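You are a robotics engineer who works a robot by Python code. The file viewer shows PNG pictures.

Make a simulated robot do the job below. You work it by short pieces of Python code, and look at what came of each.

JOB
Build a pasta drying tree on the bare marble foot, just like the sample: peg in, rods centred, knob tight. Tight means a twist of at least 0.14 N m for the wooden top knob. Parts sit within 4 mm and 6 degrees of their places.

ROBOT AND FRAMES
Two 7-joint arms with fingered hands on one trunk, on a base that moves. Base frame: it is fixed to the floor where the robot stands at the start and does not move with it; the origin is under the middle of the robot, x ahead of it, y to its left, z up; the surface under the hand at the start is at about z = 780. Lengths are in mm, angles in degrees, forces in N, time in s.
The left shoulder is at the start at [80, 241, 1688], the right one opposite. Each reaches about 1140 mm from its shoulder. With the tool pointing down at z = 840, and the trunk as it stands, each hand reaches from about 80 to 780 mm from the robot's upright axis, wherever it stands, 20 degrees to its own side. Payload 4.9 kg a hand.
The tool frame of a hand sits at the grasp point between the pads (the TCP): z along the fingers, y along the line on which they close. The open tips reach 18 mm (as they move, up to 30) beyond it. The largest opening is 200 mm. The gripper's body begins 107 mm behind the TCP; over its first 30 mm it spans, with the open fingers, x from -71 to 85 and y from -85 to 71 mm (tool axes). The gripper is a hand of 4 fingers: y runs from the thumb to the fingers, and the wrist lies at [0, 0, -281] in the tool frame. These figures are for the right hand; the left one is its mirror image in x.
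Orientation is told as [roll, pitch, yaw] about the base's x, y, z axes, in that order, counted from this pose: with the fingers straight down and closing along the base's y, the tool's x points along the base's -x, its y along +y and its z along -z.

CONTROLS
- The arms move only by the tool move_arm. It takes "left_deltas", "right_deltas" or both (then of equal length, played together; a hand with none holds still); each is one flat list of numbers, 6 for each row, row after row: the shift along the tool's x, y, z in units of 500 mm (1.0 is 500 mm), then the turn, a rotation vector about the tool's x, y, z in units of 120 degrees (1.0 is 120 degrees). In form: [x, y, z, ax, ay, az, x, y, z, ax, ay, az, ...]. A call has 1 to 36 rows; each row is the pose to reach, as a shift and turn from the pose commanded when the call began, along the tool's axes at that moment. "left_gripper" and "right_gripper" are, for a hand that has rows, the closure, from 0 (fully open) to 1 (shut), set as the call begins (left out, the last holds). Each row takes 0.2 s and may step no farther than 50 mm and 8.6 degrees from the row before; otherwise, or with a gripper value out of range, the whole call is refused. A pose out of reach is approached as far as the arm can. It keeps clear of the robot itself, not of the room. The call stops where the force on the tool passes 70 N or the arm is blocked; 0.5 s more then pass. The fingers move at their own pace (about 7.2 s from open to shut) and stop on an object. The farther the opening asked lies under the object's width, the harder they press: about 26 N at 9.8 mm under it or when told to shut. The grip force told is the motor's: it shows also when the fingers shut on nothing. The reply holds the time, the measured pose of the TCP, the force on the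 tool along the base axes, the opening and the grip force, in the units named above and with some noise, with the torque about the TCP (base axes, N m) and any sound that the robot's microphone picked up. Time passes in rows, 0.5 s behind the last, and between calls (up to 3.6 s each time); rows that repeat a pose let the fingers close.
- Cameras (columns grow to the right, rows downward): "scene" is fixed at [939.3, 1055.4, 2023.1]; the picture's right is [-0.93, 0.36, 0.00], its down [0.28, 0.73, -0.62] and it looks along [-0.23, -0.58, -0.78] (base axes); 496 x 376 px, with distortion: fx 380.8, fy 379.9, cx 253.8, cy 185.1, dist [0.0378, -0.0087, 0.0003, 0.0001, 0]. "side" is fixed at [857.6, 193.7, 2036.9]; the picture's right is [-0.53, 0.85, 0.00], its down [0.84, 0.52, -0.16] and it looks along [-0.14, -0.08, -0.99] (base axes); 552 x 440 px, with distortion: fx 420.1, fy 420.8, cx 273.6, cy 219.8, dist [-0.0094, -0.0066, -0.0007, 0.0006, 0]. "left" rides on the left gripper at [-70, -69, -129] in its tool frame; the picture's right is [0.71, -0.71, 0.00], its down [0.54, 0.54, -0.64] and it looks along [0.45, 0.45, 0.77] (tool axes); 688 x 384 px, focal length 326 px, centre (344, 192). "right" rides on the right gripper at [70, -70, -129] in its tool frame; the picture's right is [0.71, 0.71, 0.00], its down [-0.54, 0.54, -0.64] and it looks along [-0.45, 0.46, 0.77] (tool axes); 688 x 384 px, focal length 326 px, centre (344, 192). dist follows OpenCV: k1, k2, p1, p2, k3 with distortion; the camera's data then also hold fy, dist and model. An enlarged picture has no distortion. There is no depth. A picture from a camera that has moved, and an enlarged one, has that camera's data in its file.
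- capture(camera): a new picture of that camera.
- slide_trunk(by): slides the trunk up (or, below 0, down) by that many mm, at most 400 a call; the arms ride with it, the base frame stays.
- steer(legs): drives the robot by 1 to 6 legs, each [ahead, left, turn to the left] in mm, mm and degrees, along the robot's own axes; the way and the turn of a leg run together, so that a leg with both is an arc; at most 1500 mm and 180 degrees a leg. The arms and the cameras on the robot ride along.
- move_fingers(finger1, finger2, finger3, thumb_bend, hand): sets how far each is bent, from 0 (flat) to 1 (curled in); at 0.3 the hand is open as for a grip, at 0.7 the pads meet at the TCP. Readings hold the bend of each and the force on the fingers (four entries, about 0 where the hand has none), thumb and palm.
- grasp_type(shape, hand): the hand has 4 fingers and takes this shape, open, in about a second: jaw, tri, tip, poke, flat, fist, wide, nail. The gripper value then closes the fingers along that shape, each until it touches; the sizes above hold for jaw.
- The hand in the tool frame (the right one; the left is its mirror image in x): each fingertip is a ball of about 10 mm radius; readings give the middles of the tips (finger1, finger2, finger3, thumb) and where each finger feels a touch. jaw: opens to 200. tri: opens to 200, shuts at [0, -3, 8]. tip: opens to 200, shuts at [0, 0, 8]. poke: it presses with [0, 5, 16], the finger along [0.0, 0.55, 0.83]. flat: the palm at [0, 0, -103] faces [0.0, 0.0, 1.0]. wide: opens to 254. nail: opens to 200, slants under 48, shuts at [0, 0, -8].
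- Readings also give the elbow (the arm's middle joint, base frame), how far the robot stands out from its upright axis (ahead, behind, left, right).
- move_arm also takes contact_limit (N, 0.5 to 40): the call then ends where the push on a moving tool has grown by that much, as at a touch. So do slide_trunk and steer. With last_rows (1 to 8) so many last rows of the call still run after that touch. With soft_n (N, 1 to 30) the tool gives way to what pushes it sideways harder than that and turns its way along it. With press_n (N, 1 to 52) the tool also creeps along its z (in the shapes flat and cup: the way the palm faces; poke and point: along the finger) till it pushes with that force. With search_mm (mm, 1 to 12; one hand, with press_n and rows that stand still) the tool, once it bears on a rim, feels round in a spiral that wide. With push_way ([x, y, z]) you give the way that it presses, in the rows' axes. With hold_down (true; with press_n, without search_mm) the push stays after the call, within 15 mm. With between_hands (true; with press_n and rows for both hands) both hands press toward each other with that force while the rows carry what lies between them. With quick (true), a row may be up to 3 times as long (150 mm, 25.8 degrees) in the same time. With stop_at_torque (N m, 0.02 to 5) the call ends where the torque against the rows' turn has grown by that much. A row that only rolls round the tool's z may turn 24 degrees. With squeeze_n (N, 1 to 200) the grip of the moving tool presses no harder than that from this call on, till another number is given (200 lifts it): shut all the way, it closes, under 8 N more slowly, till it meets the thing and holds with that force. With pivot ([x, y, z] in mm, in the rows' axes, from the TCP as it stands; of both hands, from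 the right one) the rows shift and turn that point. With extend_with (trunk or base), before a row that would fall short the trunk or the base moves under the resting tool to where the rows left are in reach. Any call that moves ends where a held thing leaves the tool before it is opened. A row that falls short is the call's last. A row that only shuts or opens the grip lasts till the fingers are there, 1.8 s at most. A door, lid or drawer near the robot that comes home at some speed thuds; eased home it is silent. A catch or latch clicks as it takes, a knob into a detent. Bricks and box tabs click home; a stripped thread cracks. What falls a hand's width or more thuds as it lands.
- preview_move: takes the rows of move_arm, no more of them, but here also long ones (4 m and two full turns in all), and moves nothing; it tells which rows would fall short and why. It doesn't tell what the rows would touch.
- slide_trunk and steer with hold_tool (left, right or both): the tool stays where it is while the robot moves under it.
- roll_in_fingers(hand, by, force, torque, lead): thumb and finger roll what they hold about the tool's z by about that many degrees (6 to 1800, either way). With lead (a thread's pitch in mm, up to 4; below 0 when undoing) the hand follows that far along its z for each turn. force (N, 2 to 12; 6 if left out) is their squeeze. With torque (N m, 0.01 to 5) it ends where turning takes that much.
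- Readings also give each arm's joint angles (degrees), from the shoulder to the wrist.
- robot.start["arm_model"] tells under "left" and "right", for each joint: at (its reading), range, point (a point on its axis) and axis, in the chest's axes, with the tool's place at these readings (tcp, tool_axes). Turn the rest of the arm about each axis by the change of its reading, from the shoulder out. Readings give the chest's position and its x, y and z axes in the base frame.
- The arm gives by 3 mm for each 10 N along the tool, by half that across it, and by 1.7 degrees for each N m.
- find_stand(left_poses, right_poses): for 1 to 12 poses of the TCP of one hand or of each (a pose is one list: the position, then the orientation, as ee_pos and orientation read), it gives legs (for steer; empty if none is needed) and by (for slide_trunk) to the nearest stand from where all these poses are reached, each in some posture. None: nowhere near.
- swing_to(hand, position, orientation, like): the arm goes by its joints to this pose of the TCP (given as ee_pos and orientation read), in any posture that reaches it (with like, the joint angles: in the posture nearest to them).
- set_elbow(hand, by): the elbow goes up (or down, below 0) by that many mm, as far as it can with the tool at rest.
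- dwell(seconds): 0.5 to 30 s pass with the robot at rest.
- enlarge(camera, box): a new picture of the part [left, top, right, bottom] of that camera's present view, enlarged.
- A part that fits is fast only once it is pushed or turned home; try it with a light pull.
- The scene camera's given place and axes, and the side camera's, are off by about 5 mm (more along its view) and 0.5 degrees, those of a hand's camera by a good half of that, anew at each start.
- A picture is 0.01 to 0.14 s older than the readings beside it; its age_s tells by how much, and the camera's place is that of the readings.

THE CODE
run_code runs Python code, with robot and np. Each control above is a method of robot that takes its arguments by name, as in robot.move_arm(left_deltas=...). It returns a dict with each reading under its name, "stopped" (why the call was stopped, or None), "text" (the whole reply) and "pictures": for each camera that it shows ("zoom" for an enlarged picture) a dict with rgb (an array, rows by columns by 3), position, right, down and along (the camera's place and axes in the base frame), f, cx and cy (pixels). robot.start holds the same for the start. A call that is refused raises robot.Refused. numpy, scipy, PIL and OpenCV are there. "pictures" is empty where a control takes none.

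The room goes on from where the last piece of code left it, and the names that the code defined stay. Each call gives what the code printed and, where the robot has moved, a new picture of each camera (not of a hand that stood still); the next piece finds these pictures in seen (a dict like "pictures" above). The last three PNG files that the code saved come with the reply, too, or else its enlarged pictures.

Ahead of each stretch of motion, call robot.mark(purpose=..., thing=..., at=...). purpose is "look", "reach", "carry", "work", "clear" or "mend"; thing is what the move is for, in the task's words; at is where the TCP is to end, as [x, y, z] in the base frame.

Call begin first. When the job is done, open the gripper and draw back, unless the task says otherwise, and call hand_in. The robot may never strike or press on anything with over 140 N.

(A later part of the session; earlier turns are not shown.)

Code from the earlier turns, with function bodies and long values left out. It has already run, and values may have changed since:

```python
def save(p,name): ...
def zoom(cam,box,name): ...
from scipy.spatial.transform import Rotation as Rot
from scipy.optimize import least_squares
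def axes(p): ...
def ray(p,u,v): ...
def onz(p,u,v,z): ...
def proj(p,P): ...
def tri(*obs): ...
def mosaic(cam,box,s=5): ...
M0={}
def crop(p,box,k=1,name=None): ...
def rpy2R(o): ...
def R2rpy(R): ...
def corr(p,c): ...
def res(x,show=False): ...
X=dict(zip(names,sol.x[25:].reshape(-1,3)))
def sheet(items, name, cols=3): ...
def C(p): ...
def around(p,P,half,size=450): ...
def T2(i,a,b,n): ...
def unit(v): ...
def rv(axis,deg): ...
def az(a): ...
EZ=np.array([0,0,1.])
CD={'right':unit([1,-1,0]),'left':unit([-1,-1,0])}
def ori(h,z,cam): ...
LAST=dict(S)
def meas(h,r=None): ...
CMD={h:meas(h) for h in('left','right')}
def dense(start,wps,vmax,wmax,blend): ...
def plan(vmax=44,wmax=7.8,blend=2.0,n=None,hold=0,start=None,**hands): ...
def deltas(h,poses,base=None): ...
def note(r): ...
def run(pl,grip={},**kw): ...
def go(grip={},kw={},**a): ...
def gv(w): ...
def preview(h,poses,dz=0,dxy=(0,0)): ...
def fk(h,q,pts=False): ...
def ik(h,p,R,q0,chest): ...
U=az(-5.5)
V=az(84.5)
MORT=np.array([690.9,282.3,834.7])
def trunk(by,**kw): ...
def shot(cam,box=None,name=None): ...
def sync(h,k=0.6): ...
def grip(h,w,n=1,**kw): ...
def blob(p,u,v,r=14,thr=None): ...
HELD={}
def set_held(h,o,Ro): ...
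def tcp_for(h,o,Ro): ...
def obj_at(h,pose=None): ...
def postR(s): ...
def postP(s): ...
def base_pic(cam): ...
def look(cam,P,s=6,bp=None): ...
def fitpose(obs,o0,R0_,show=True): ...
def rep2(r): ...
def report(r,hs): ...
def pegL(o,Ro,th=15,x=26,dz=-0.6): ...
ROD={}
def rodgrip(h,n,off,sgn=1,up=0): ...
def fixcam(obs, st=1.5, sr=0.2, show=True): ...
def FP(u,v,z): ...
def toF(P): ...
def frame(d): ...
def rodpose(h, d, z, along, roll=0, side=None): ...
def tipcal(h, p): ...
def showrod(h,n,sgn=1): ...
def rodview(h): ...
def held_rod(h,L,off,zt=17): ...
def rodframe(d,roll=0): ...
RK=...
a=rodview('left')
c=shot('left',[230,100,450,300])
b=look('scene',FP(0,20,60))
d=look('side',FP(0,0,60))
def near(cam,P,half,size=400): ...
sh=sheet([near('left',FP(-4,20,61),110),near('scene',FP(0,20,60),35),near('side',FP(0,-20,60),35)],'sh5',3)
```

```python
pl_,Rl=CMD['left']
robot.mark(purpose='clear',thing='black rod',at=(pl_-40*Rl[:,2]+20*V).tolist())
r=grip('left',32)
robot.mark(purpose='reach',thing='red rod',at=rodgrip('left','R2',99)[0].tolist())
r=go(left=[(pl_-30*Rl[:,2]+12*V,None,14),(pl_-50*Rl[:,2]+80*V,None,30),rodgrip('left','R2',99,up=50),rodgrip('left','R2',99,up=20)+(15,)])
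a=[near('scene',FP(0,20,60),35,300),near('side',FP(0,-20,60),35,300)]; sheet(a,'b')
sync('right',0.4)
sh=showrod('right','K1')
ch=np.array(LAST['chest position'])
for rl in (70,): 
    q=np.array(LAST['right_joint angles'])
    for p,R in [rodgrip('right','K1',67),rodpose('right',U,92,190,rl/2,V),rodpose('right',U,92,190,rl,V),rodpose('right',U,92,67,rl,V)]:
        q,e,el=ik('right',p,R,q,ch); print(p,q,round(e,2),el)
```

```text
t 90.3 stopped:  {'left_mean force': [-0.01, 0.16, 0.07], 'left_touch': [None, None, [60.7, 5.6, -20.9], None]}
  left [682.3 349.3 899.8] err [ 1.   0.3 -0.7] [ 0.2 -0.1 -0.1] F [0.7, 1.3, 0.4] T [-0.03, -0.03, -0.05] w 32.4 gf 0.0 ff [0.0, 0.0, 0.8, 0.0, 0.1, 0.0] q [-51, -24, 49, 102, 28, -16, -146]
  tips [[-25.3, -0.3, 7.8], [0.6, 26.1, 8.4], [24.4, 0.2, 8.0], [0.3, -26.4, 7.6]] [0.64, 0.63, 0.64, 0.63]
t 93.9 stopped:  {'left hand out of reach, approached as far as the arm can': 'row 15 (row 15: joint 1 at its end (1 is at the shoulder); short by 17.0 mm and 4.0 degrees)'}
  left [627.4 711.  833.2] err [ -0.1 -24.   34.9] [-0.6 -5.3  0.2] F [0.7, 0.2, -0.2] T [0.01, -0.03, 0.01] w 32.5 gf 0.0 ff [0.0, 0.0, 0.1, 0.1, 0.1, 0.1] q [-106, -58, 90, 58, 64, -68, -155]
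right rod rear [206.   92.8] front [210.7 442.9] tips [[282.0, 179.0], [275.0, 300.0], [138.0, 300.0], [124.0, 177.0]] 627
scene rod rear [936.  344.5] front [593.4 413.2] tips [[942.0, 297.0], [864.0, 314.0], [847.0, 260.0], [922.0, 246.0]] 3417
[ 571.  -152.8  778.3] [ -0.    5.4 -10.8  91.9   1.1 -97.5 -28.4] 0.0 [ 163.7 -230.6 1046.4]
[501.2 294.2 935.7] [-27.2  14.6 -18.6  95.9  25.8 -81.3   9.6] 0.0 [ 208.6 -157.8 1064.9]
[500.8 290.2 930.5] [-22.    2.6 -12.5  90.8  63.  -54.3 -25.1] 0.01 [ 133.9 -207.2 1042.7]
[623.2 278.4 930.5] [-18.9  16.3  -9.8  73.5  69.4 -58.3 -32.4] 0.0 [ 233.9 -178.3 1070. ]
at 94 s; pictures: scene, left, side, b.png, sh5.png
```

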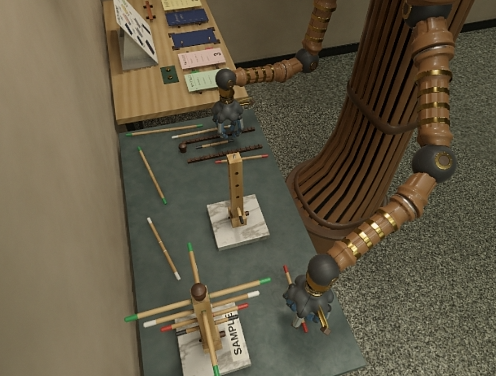

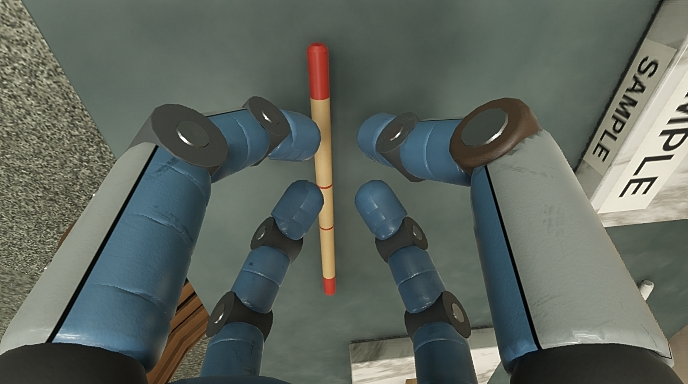

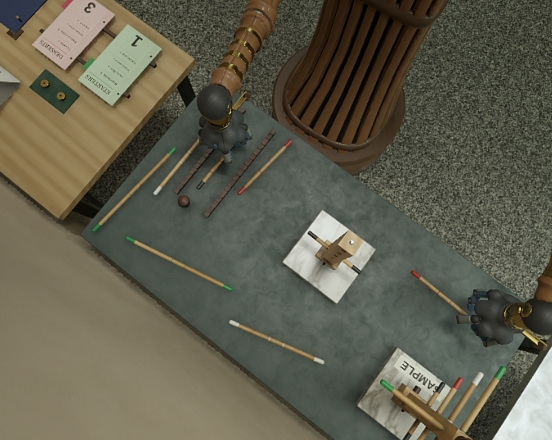

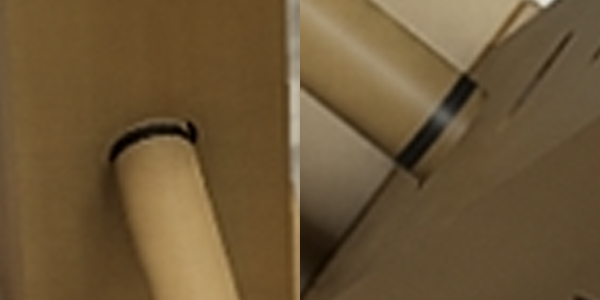

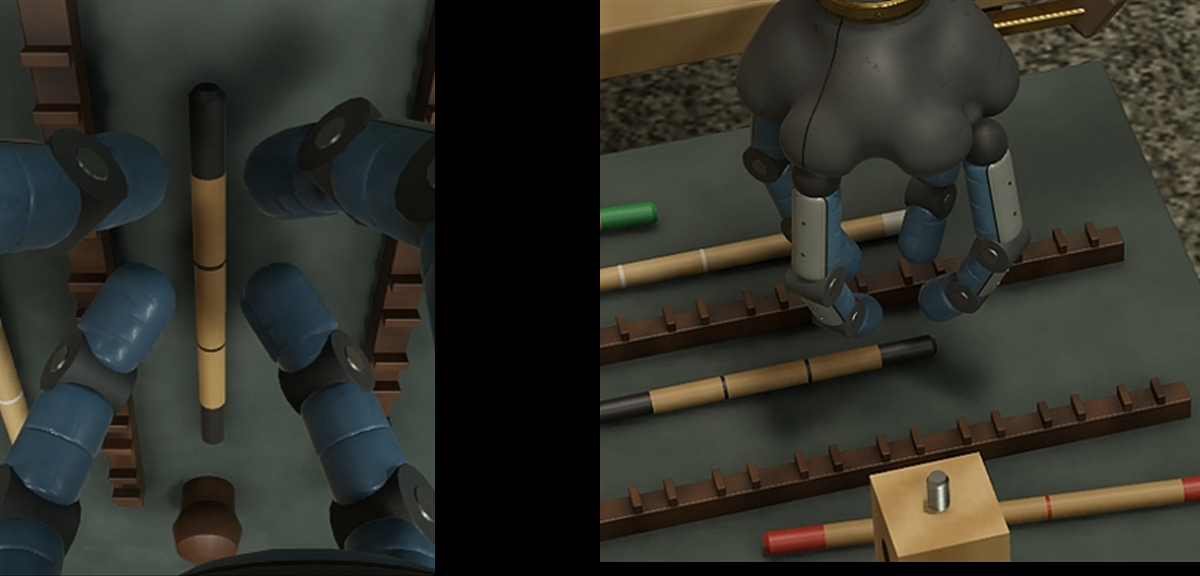

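```python
print([l for l in r['text'].split('\n') if 'reach' in l])
print(robot.preview_move(left_deltas=[0]*6)['text'])
p,R=meas('left'); print([(p+R@np.array(t)).round().tolist() for t in LAST['left_fingertips']])
def pickrod(h,n,off,sgn=1,dl=0.,da=0.,sq=6):
    c,d,L=ROD[n]; d=d*sgn; pg,Rg=rodgrip(h,n,off,sgn); pg=pg+dl*np.cross(EZ,d)+da*d
    r=go(**{h:[(pg+4*EZ,Rg,5),(pg-5*EZ,Rg,1.5)]},blend=1,kw=dict(contact_limit=3))
    r=grip(h,0,4,squeeze_n=sq); held_rod(h,L,off)
    return min(np.array(r[h+'_finger forces'])[[0,1,2,4]])>1
robot.mark(purpose='reach',thing='black rod',at=rodgrip('right','K1',69)[0].tolist())
ok=pickrod('right','K1',69); print(ok)
v0=rodview('right'); save(v0,'b.png')
```

```text
['left hand out of reach, approached as far as the arm can: row 15 (row 15: joint 1 at its end (1 is at the shoulder); short by 17.0 mm and 4.0 degrees)']
every row is in reach
left fingertips at the last pose, as now bent (base frame): [[613.0, 732.0, 824.0], [608.0, 696.0, 824.0], [645.0, 691.0, 828.0], [650.0, 727.0, 828.0]]
[[613.0, 731.0, 824.0], [608.0, 695.0, 823.0], [644.0, 690.0, 826.0], [649.0, 727.0, 827.0]]
t 97.1 stopped: stopped in row 13 (right hand): the force on the tool changed by as much as was asked; the commanded pose now  {}
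  right [ 569.  -151.9  779.7] err [-0.   0.7  6.4] [-0.2  0.1  0.1] F [-0.5, 0.6, 0.5] T [0.01, -0.01, -0.02] w 36.2 gf 0.0 ff [0.1, 0.0, 0.1, 0.0, 0.0, 0.1] q [0, 5, -11, 93, 1, -98, -28]
t 99.0 stopped:  {'right_mean force': [0.33, 0.0, 1.71], 'right_touch': [[9.7, -2.9, 10.3], [-3.3, 10.2, 11.0], [-10.5, 2.9, 12.5], [5.5, -12.6, 11.3]]}
  right [ 570.3 -153.3  780.2] err [ 1.3 -1.4  0.5] [0. 0. 0.] F [0.1, -0.5, 3.1] T [0.01, -0.02, 0.01] w 17.8 gf 5.0 ff [2.8, 3.6, 3.6, 0.0, 3.1, 0.0] q [0, 5, -11, 93, 1, -98, -28]
  tips [[14.9, 1.1, 7.1], [0.9, 14.3, 6.7], [-14.9, -1.5, 5.9], [-0.5, -17.3, 7.5]] [0.69, 0.69, 0.69, 0.66]
True
at 99 s; pictures: scene, right, side, b.png
```

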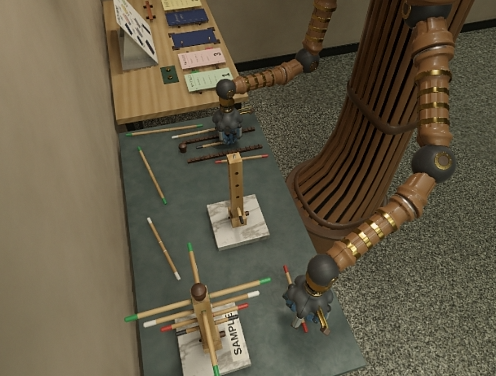

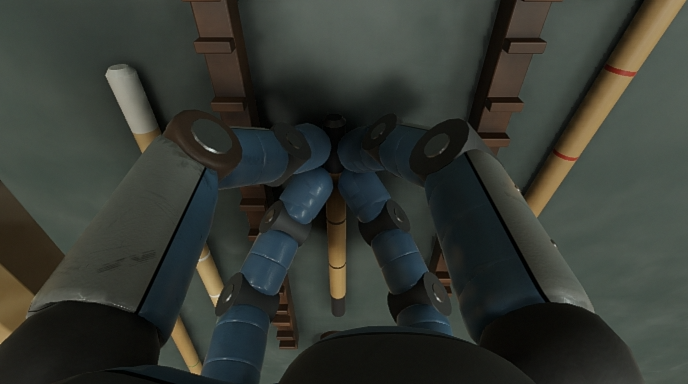

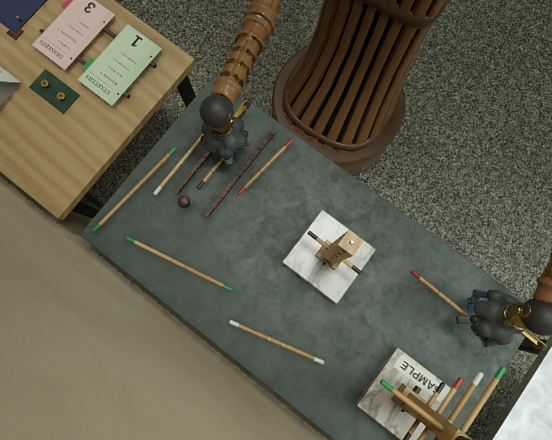

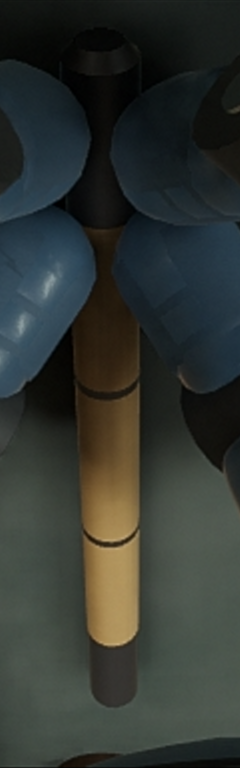

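```python
CMD['left']=meas('left')
_run=run
def run(pl,grip={},**kw):
    r=_run(pl,grip,**kw)
    for h in pl:
        if any(k.startswith(h+' hand out of reach') for k in r): CMD[h]=meas(h); r['stopped']=r['stopped'] or 'short'
    return r
RK=rodframe(U,76); print(tcp_for('right',FP(-32,0,92),RK)[1][:,2])
robot.mark(purpose='carry',thing='black rod',at=tcp_for('right',FP(-32,0,92),RK)[0].tolist())
r=go(right=[(CMD['right'][0]+12*EZ,None,6),(CMD['right'][0]+55*EZ,None,22),tcp_for('right',FP(-58,-110,90),rodframe(U,62))+(36,),tcp_for('right',FP(-42,-6,92),RK)+(30,),tcp_for('right',FP(-32,0,92),RK)+(8,)],wmax=6.5)
def showpre(h,dirv,z,L,gap=12):
    H=MORT+z*EZ-20*dirv; tip=H-gap*dirv; rear=tip-2*L*dirv
    c=look(h,H,6); b=look('scene',H-min(L,110)*0.7*dirv); d=look('side',H-min(L,110)*0.8*dirv); a=crop(shot(h,[290,60,390,384]),[284,0,404,384],1)
    sh=sheet([c,b,d,a],'sh5',2)
    for q in sh: print(q['cam'],'hole',proj(C(q),H),'tip',proj(C(q),tip),'ring1',proj(C(q),tip-(L-22)*dirv),'rear',proj(C(q),rear),round(q['f']))
    return sh
sh=showpre('right',U,92,90)
```

```text
[ 0.1  1.  -0.2]
t 104.4 stopped:  {'right_touch': [[9.6, -1.1, 14.5], [-1.1, 10.3, 12.8], [-11.3, 3.0, 14.9], [5.5, -11.8, 12.9]]}
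  right [499.5 282.6 932. ] err [ 0.3 -1.6  1.2] [-0.1 -0.  -0.1] F [0.4, 0.8, 0.2] T [0.01, 0.0, -0.02] w 17.5 gf 5.8 ff [3.3, 4.2, 4.1, 0.0, 1.9, 0.1] q [-10, 1, -23, 89, 73, -53, -34]
right hole [342.4 189.9] tip [341.3 146.5] ring1 [ 333.9 -152.9] rear [ 313.1 -995.6] 1953
scene hole [834.7 211.3] tip [854.  206.8] ring1 [961.8 181.9] rear [1135.4  141.8] 2276
side hole [182.7 791.1] tip [198.6 769.7] ring1 [288.2 649.1] rear [432.9 454.5] 2519
right hole [745.9 746. ] tip [745.6 737.4] ring1 [744.2 678. ] rear [740.1 511.1] 387
at 104 s; pictures: scene, right, side, sh5.png
```

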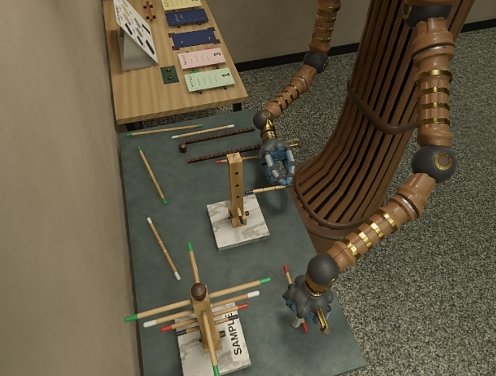

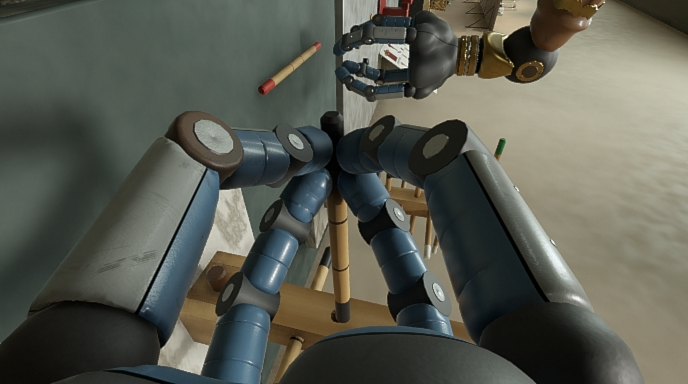

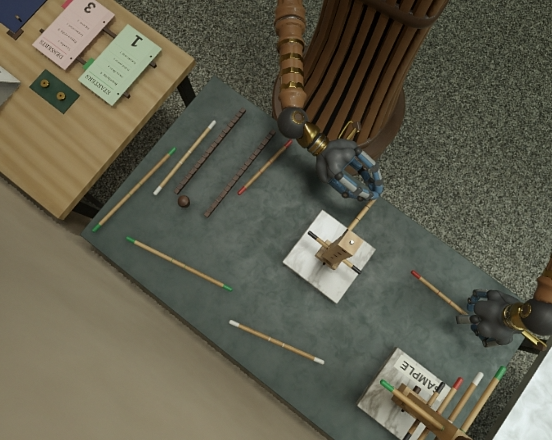

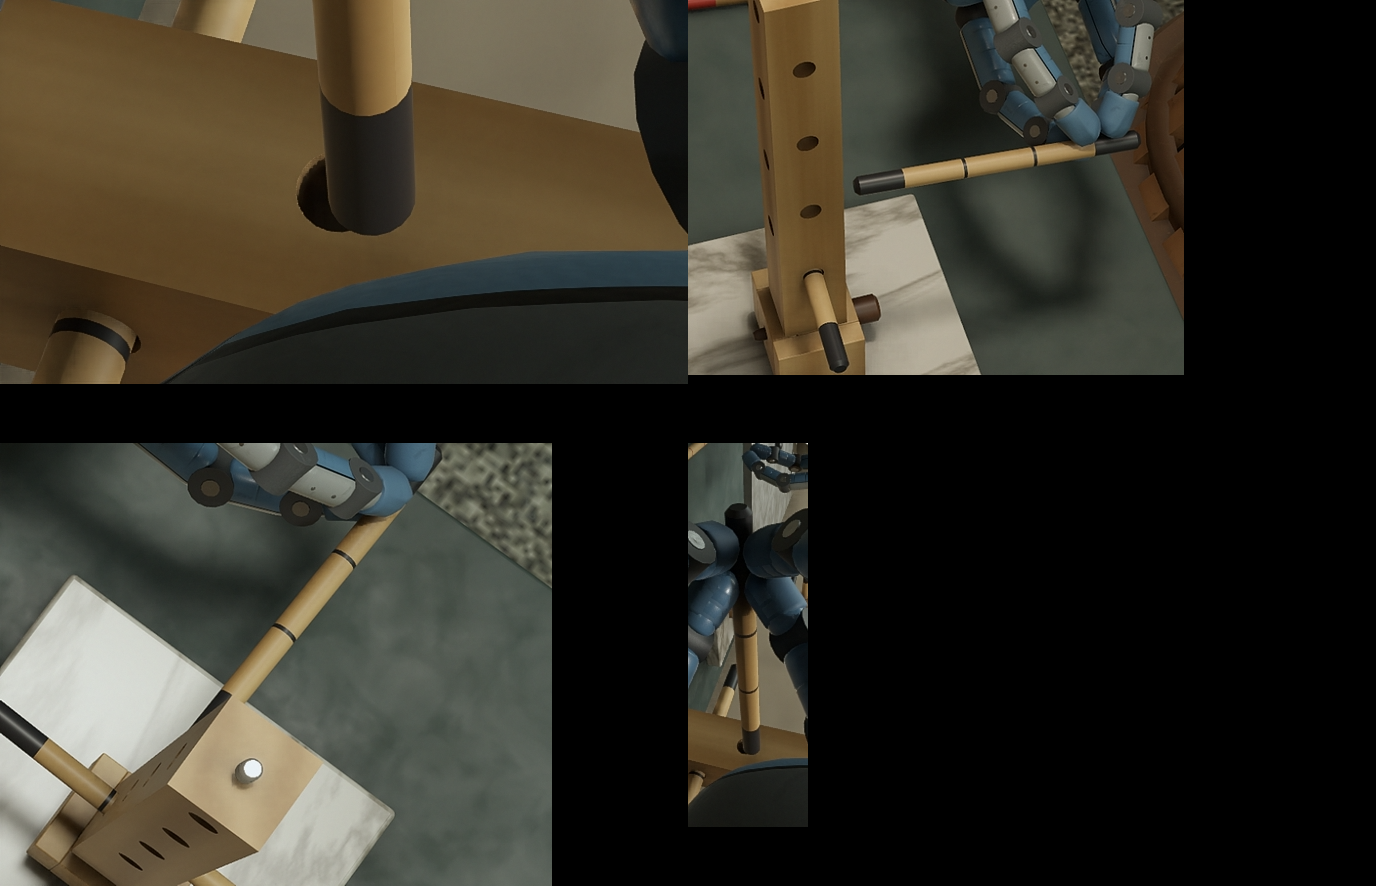

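```python
def fitrod(h,sh,dirv,z,hole_px,picks,gap=12,side=None):
    H=MORT+z*EZ-20*dirv; P=[C(q) for q in sh]
    e=np.array(hole_px)-proj(P[0],H); P[0]=dict(P[0]); P[0]['cx']+=e[0]; P[0]['cy']+=e[1]
    F=frame(dirv)
    def line(x): return H-gap*dirv+F@x[:3],unit(F@np.array([1,np.radians(x[3]),np.radians(x[4])]))
    def f(x):
        t,d=line(x); return np.concatenate([(proj(P[i],t-s0*d)-uv)/(2 if i==0 else 1) for i,s0,uv in picks])
    s1=least_squares(f,np.zeros(5)); t,d=line(s1.x)
    print('tip off (along,left,up)',s1.x[:3],'yaw,pitch',s1.x[3:],'res',s1.fun,'sd',np.sqrt(np.diag(np.linalg.inv(s1.jac.T@s1.jac))).round(2).tolist())
    o,Ro=obj_at(h); ax=np.cross(Ro[:,0],d); set_held(h,t,Rot.from_rotvec(ax).as_matrix()@Ro)
    print('tip in tool: along',HELD[h][0]@-CD[h],'z',HELD[h][0][2])
sync('right',0.4)
fitrod('right',sh,U,92,(342,191),[(0,3,(371,196)),(0,30,(366.5,77.5)),(1,0,(853,186)),(1,30,(904,178)),(1,68,(964.5,168)),(1,112,(1034,156)),(1,180,(1139,140)),(2,68,(284,633)),(2,112,(344,559))])
```

```text
tip off (along,left,up) [-3.5 -9.8  7.1] yaw,pitch [-3.  2.] res [ 0.2  0.3 -0.1 -0.2  2.  -0.  -0.6  0.  -0.4  0.1 -0.2  0.7  0.9 -0.8 -0.9  0.1 -0.1  0.7] sd [0.22, 0.24, 0.23, 0.22, 0.33]
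tip in tool: along 155.35733396566926 z 6.633432320353219
at 104 s; pictures: none, as the robot has not moved
```

```python
RK=rodframe(U,79)
pf,Rf=tcp_for('right',FP(89,0,92),RK); g=pf+17*Rf[:,2]; Rb=rv(EZ,-3.5); pf2,Rf2=g+Rb@(pf-g),Rb@Rf
robot.mark(purpose='work',thing='black rod',at=pf2.tolist())
r=go(right=[tcp_for('right',FP(-26,0,92),RK)+(4,),tcp_for('right',FP(-12,0,92),RK)+(3.5,),tcp_for('right',FP(40,0,92),RK)+(5,),(pf2,Rf2,5)],blend=1,kw=dict(contact_limit=3.5))
def showend(h,dirv,z,L):
    H=MORT+z*EZ; up=-CMD[h][1][:,2]
    sh=sheet([near(h,H-20*dirv+4*up,130,380),near('side',H+20*dirv*(1 if dirv@U>.5 or dirv@V<-.5 else -1),35,380),near('scene',H+(20*V if abs(dirv@V)>.5 else 0),60,380),crop(shot(h,[200,100,480,330]),[150,0,530,380],1),near('side',H+L*dirv,60,380),near('scene',H+L*dirv,60,380)],'sh5',3)
    print('tip should be at',proj(C(sh[4]),H+L*dirv),proj(C(sh[5]),H+L*dirv),'px/mm',round(sh[4]['f']/np.linalg.norm(sh[4]['position']-H),1))
    return sh
print(toF(obj_at('right',meas('right'))[0])); sh=showend('right',U,92,90)
```

```text
t 110.3 stopped:  {'right_touch': [[9.8, 0.2, 12.2], [0.7, 9.9, 13.8], [-10.9, 3.1, 16.6], [4.2, -14.0, 15.1]]}
  right [623.7 273.1 929.8] err [ 0.8 -0.2  1. ] [ 0.2 -0.1 -0. ] F [-0.7, 1.9, -0.1] T [-0.01, -0.02, 0.05] w 17.2 gf 5.5 ff [3.8, 4.7, 3.6, 0.0, 3.0, 0.0] q [-10, 16, -20, 69, 87, -55, -43]
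[89.4 -9.7 93.3]
tip should be at [570.7 571.5] [950.  569.6] px/mm 7.1
at 110 s; pictures: scene, right, side, sh5.png
```

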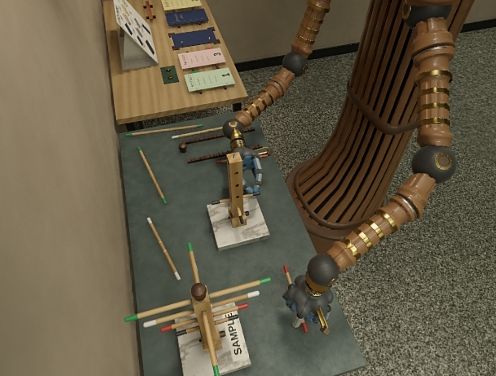

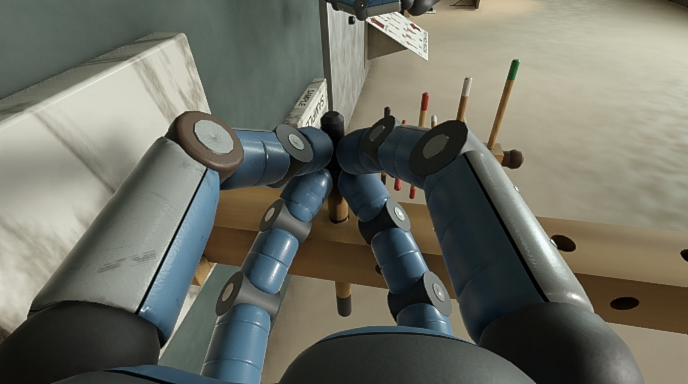

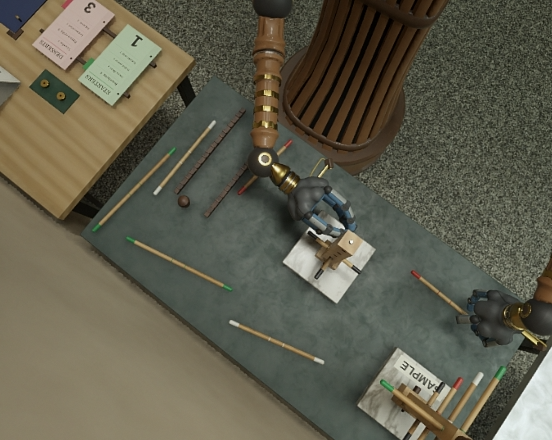

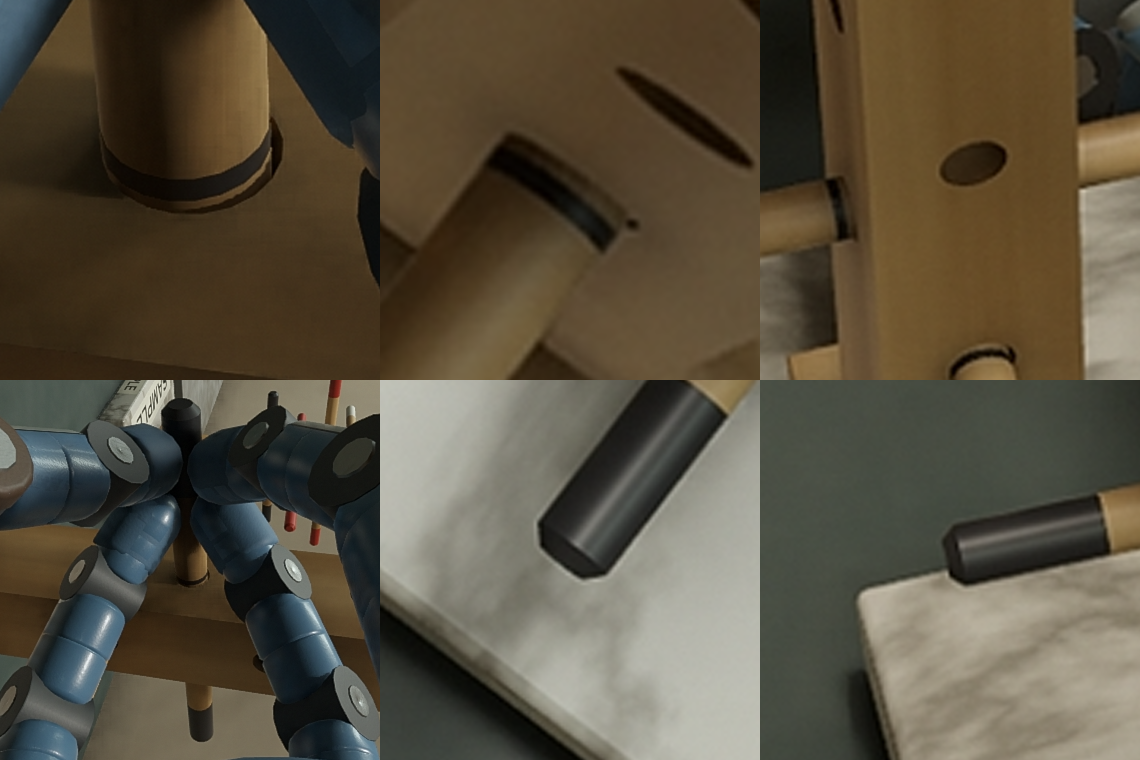

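```python
pr,Rr=CMD['right']
robot.mark(purpose='clear',thing='black rod',at=(pr-45*U-45*V).tolist())
r=grip('right',25)
robot.mark(purpose='reach',thing='red rod',at=rodgrip('right','R1',100)[0].tolist())
r=go(right=[(pr-14*U-12*Rr[:,2],None,9),(pr-50*U-50*Rr[:,2],None,28),rodgrip('right','R1',100,up=50),rodgrip('right','R1',100,up=16)+(15,)],grip={'right':gv(32)})
a=[near('scene',FP(0,20,60),35,250),near('side',FP(0,-20,60),35,250),near('side',FP(20,0,92),35,250)]; sheet(a,'b')
sync('right',0.4)
sh=showrod('right','R1')
def prev(h,wps,dz=0,dxy=(0,0)):
    t=robot.preview_move(**{h+'_deltas':deltas(h,[(np.array(w[0])+[dxy[0],dxy[1],dz],w[1]) for w in wps])})['text']; print([l for l in t.split('\n') if 'fingertips' not in l])
for n,off,z in(('R1',100,156),('W1',105,220),('G1',90,284)):
    L=ROD[n][2]
    for dz in (0,-100):
        print(n,dz,end=' '); prev('right',[rodgrip('right',n,off),rodgrip('right',n,off,up=80),rodpose('right',U,z+6,32+L+off),rodpose('right',U,z+6,off)],dz)
```

```text
t 111.3 stopped:  {'right_mean force': [0.12, 0.3, 0.03]}
  right [623.7 272.6 929.8] err [ 0.8 -0.7  1. ] [ 0.2 -0.1 -0.1] F [0.3, 0.0, 0.2] T [0.01, 0.02, -0.02] w 25.3 gf 0.1 ff [0.1, 0.0, 0.1, 0.0, 0.1, 0.0] q [-10, 16, -20, 69, 86, -55, -43]
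  tips [[23.4, -0.1, 8.0], [0.1, 22.2, 8.2], [-23.5, 0.1, 7.7], [0.0, -21.4, 8.5]] [0.65, 0.65, 0.65, 0.65]
t 115.7 stopped:  {}
  right [458.6  -8.8 794.5] err [ 0.1 -2.   0.2] [ 0.1 -0.   0.2] F [-0.2, -0.3, 0.1] T [0.01, -0.03, -0.01] w 31.6 gf 0.0 ff [0.0, 0.0, 0.1, 0.0, 0.1, 0.0] q [-8, -2, -22, 103, -1, -100, -3]
right rod rear [213.1 138. ] front [216.5 565.4] tips [[275.0, 179.0], [271.0, 293.0], [142.0, 291.0], [131.0, 179.0]] 627
scene rod rear [936.9 298. ] front [463.1 359.2] tips [[940.0, 297.0], [869.0, 305.0], [855.0, 253.0], [927.0, 243.0]] 3396
R1 0 ['every row is in reach']
R1 -100 ['every row is in reach']
W1 0 ['every row is in reach']
W1 -100 ['every row is in reach']
G1 0 ['every row is in reach']
G1 -100 ['every row is in reach']
at 116 s; pictures: scene, right, side, b.png, sh5.png
```

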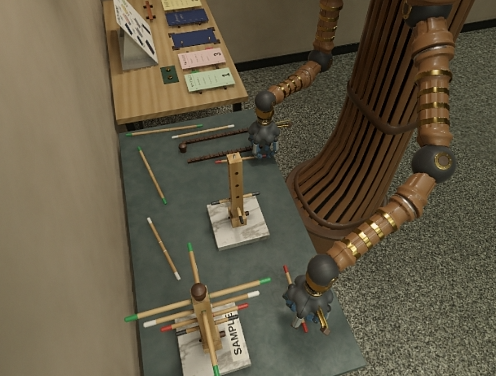

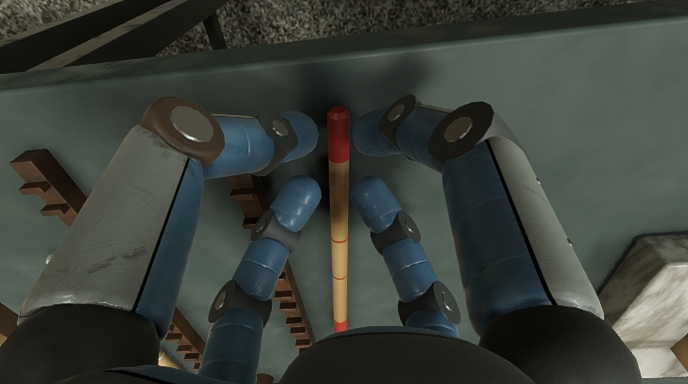

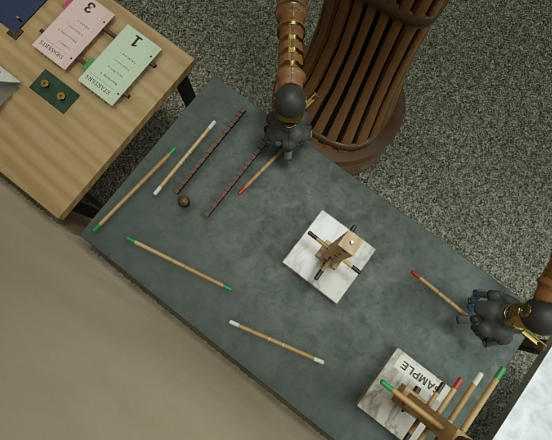

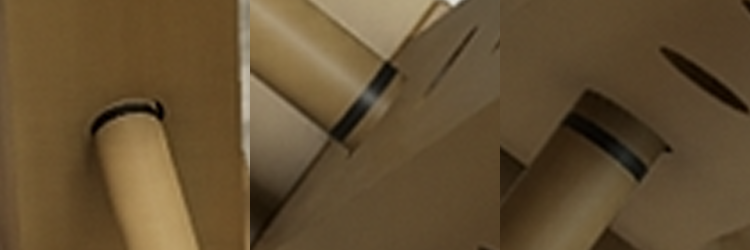

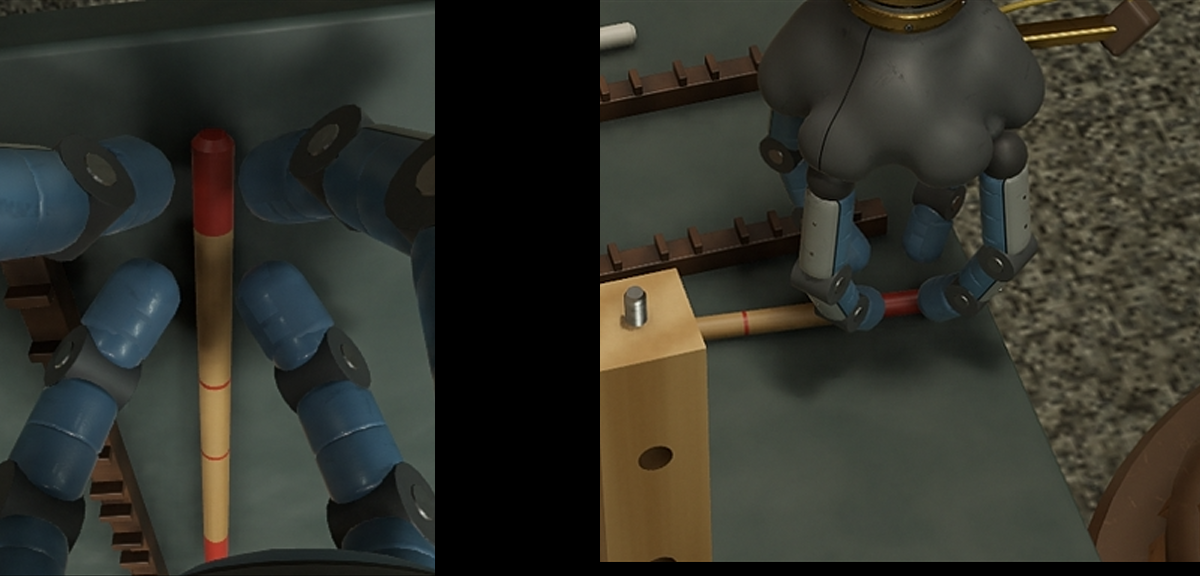

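```python
ok=pickrod('right','R1',100,dl=0.7); print(ok)
v0=rodview('right')
if ok:
    robot.mark(purpose='carry',thing='red rod',at=tcp_for('right',FP(-32,0,156),frame(U))[0].tolist())
    r=go(right=[(CMD['right'][0]+24*EZ,None,6)])
    v1=rodview('right'); b=look('scene',ROD['R1'][0]+20*EZ,4); d=look('side',ROD['R1'][0]+20*EZ,5)
    sh=sheet([crop(v0,[0,0,240,768],.5),crop(v1,[0,0,240,768],.5)],'b'); sh=sheet([b,d],'sh5')
    for q in sh: print(proj(C(q),obj_at('right')[0]),proj(C(q),X['R1a']))
```

```text
t 117.8 stopped: stopped in row 8 (right hand): the force on the tool changed by as much as was asked; the commanded pose now l {}
  right [459.1  -6.8 780.1] err [ 0.5 -0.7  6.8] [ 0.1 -0.   0.2] F [-0.7, 0.1, -0.3] T [0.01, -0.01, 0.01] w 31.7 gf 0.1 ff [0.1, 0.0, 0.0, 0.0, 0.1, 0.0] q [-9, -2, -22, 101, -1, -98, -3]
t 119.7 stopped:  {'right_mean force': [-0.45, -0.1, 2.85], 'right_touch': [[10.1, -3.4, 10.7], [-3.1, 10.1, 10.8], [-10.4, 3.0, 11.2], [4.6, -10.5, 10.5]]}
  right [459.   -7.4 780.5] err [-0.1 -0.6  0.4] [ 0.1 -0.1 -0. ] F [-1.2, 0.4, 3.2] T [-0.01, 0.02, 0.01] w 15.2 gf 4.6 ff [4.6, 3.0, 3.9, 0.1, 3.9, 0.1] q [-9, -2, -22, 101, -1, -99, -3]
  tips [[14.6, 0.9, 7.3], [0.5, 14.2, 6.1], [-13.6, -2.1, 6.8], [-0.1, -15.4, 6.7]] [0.68, 0.69, 0.69, 0.67]
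True
t 121.1 stopped:  {'right_touch': [[9.6, -1.9, 15.2], [-1.6, 10.9, 14.9], [-11.0, 1.9, 16.5], [3.5, -11.1, 11.4]]}
  right [458.9  -5.5 803.8] err [-0.2  1.3 -0.3] [ 0.1 -0.1 -0. ] F [-0.5, 0.2, 0.0] T [0.0, -0.01, -0.01] w 15.2 gf 6.0 ff [4.0, 3.4, 4.2, 0.0, 3.4, 0.0] q [-9, -2, -22, 104, -1, -102, -3]
[137.6 200.8] [139.2 212.2]
[692.2 362.1] [694.4 367.9]
at 121 s; pictures: scene, right, side, b.png, sh5.png
```

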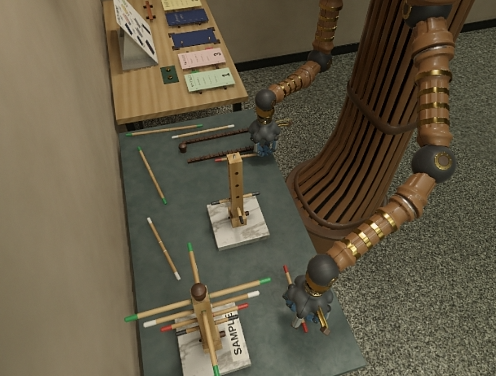

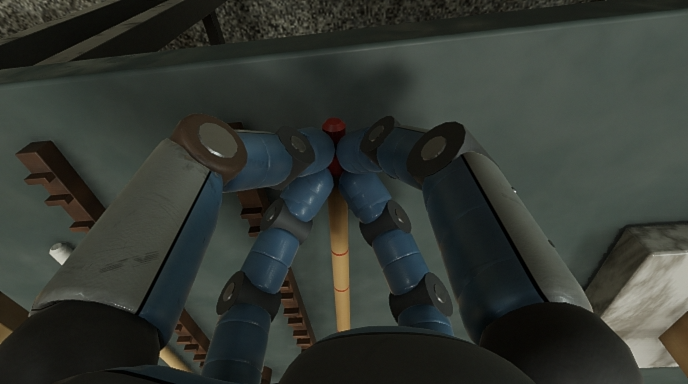

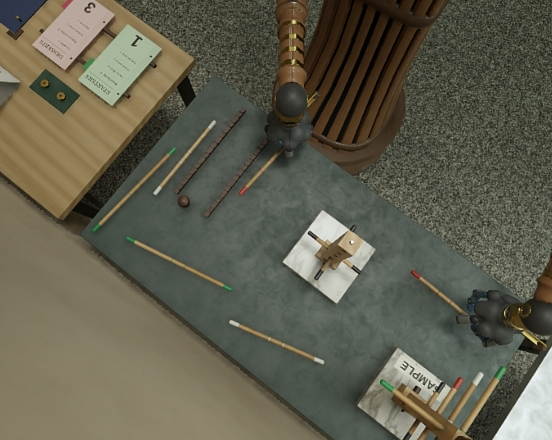

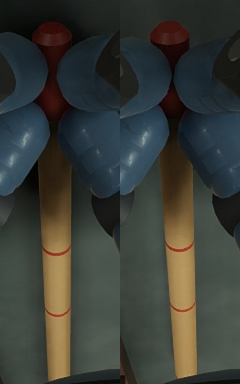

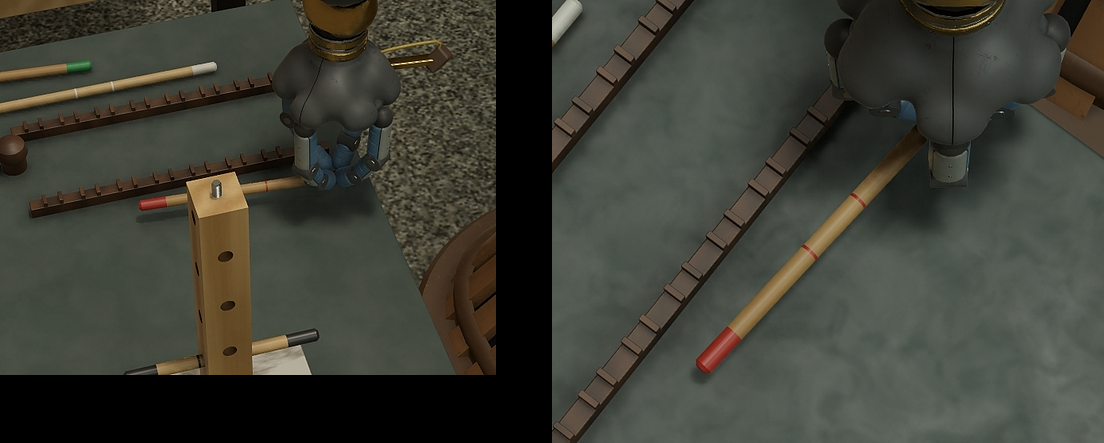

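```python
def settip(h,t):
    p,R=CMD[h]; o,Ro=obj_at(h); d=unit(t-(p+16.5*R[:,2])); print('tip moved by',Ro.T@(t-o))
    set_held(h,t,Rot.from_rotvec(np.cross(Ro[:,0],d)).as_matrix()@Ro)
sync('right',0.5)
t,e=tri((C(sh[0]),140,206),(C(sh[1]),700,371)); print(e); settip('right',t)
RK=frame(U)
r=go(right=[tcp_for('right',FP(-62,-115,135),RK)+(36,),tcp_for('right',FP(-44,-6,156),RK)+(30,),tcp_for('right',FP(-32,0,156),RK)+(8,)],wmax=6.5)
sh=showpre('right',U,156,120)
```

```text
[1.1 1.1]
tip moved by [-0.4  6.1 -1.8]
t 125.7 stopped:  {'right_touch': [[9.9, -1.8, 14.4], [-2.1, 10.9, 15.1], [-10.4, 1.7, 16.1], [2.2, -10.7, 11.7]]}
  right [ 439.6  308.5 1006.1] err [-0.6  2.1 -1.1] [ 0.1  0.2 -0.3] F [0.9, 0.9, -0.1] T [0.0, 0.01, 0.0] w 15.2 gf 6.1 ff [3.9, 3.5, 4.0, 0.0, 3.4, 0.0] q [-15, 53, -73, 88, 50, -102, 55]
right hole [343.3 194.8] tip [341.3 161.7] ring1 [ 320.7 -185.8] rear [  261.9 -1176.7] 1959
scene hole [808.7 217. ] tip [828.7 212.5] ring1 [989.3 176.3] rear [1214.8  125.4] 2276
side hole [152.5 830.1] tip [169.4 807.3] ring1 [305.5 624.1] rear [497.2 365.9] 2519
right hole [754.9 783.7] tip [754.5 777.1] ring1 [750.5 708.5] rear [738.9 512.7] 387
at 126 s; pictures: scene, right, side, sh5.png
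```

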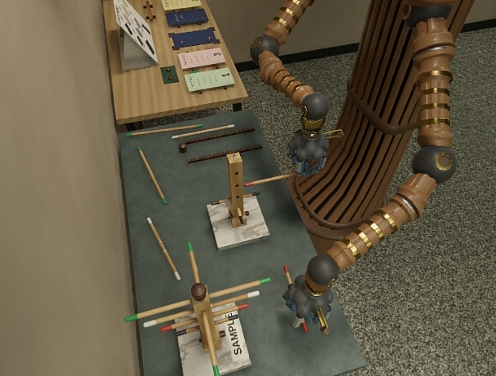

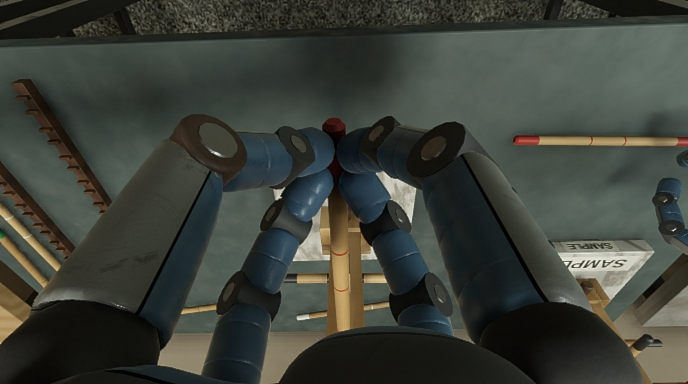

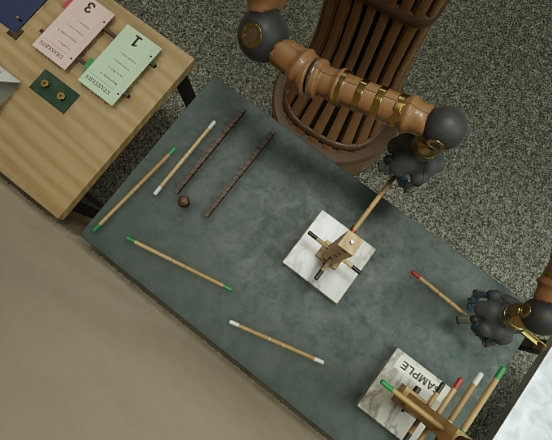

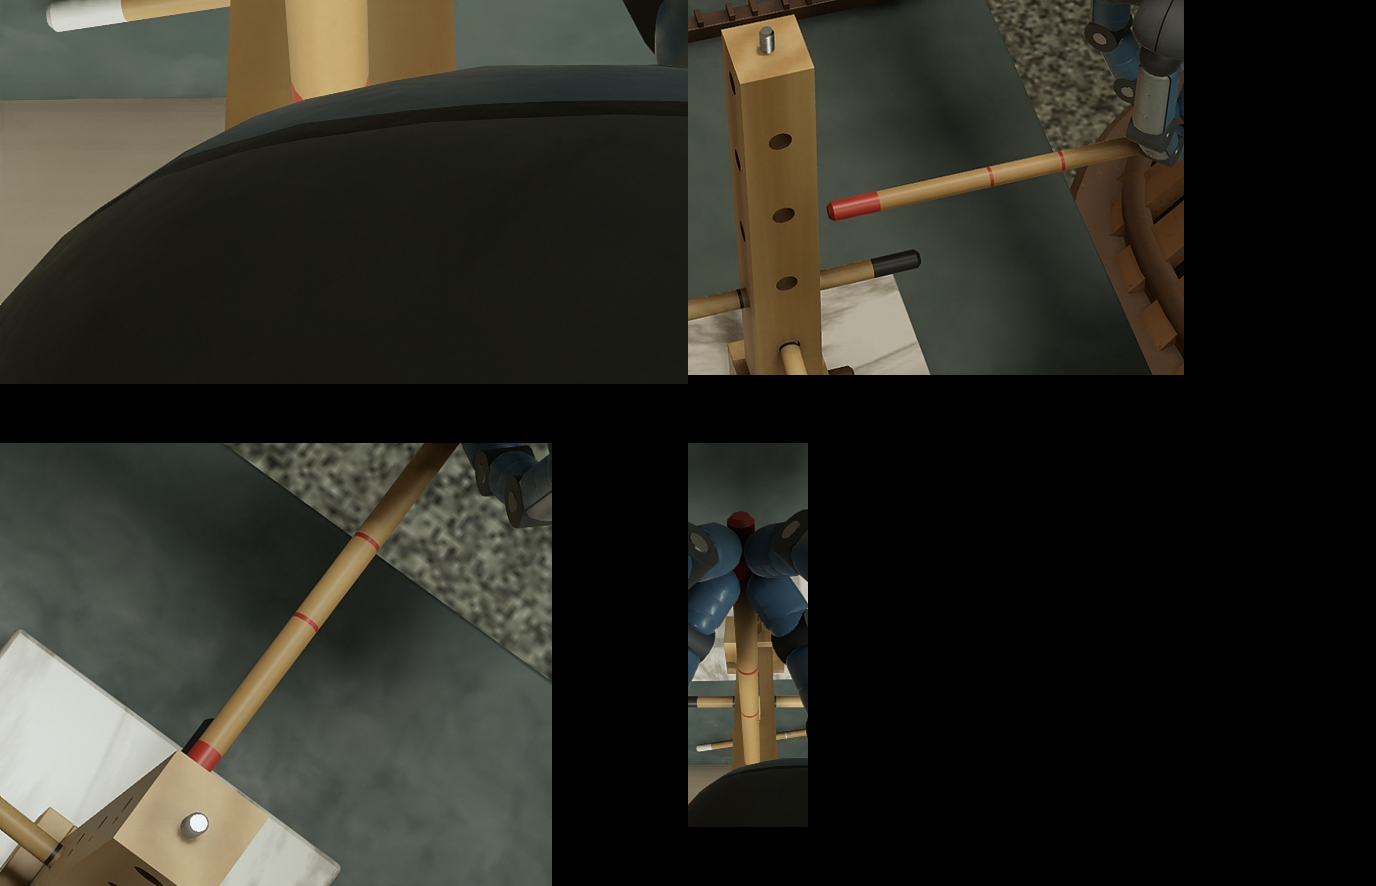

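```python
def insert(h,dirv,z,L,RK,extra=0.):
    H=MORT+z*EZ
    robot.mark(purpose='work',thing={90:'black',120:'red',150:'white',180:'green'}[L]+' rod',at=tcp_for(h,H+(L+extra)*dirv,RK)[0].tolist())
    wps=[tcp_for(h,H-26*dirv,RK)+(4,),tcp_for(h,H-12*dirv,RK)+(4,),tcp_for(h,H+(L+extra-8)*dirv,RK)+(9,),tcp_for(h,H+(L+extra)*dirv,RK)+(4,)]
    r=go(**{h:wps},blend=1,kw=dict(contact_limit=3.5)); print(toF(obj_at(h,meas(h))[0])); return r
r=insert('right',U,156,120,RK,-1.5)
sh=showend('right',U,156,120)
```

```text
t 132.5 stopped:  {'right_touch': [[10.5, -1.5, 15.4], [-2.2, 10.2, 14.0], [-10.3, 1.6, 16.3], [3.9, -11.1, 14.1]]}
  right [ 592.2  291.5 1006.7] err [ 2.2 -0.5 -0.5] [ 0.2  0.1 -0.3] F [0.2, 0.9, -0.8] T [0.04, 0.01, 0.0] w 15.2 gf 5.7 ff [3.9, 3.9, 3.7, 0.1, 4.0, 0.1] q [-14, 59, -69, 69, 53, -95, 38]
[120.7  -1.4 155.1]
tip should be at [569.5 570. ] [948.7 569.1] px/mm 7.5
at 133 s; pictures: scene, right, side, sh5.png
```

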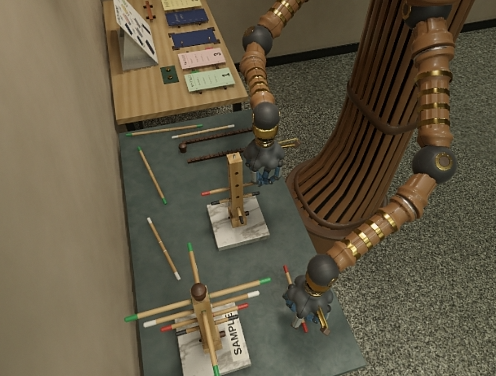

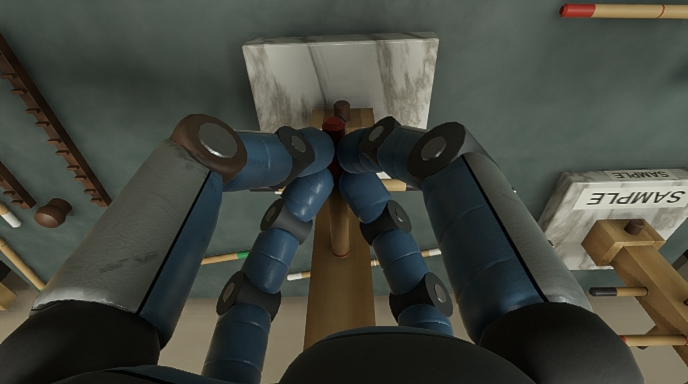

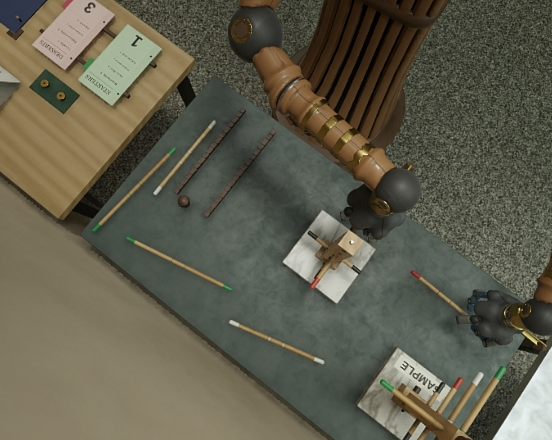

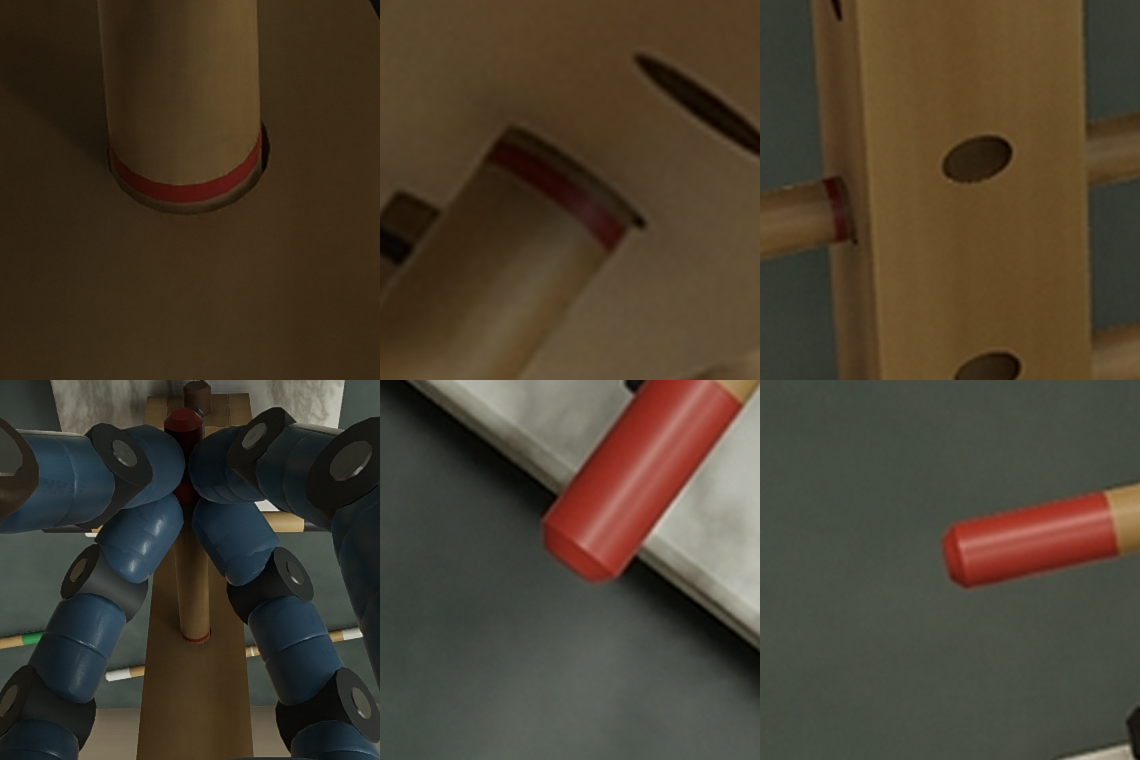

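```python
pr,Rr=CMD['right']
robot.mark(purpose='clear',thing='red rod',at=(pr-30*U+30*EZ).tolist())
r=grip('right',26)
a=[near('side',FP(20,0,156),35,250),near('side',FP(20,0,92),35,250),near('right',FP(-20,0,160),130,250)]; sheet(a,'b')
sh=sheet([around(M0['side'],(560,-225,770),110,600),around(M0['scene'],(560,-225,770),90,600)],'sh5')
```

```text
t 133.4 stopped:  {'right_mean force': [0.34, 0.44, 0.38]}
  right [ 591.9  291.4 1006.6] err [ 1.9 -0.6 -0.6] [ 0.1  0.  -0.3] F [-0.7, 0.8, 0.1] T [0.01, 0.0, -0.02] w 26.0 gf 0.1 ff [0.0, 0.1, 0.0, 0.1, 0.0, 0.0] q [-14, 59, -69, 69, 53, -95, 38]
  tips [[23.4, 0.5, 8.4], [0.2, 22.9, 7.6], [-23.3, 0.3, 7.9], [1.4, -22.8, 8.3]] [0.65, 0.65, 0.65, 0.65]
at 133 s; pictures: scene, right, side, b.png, sh5.png
```

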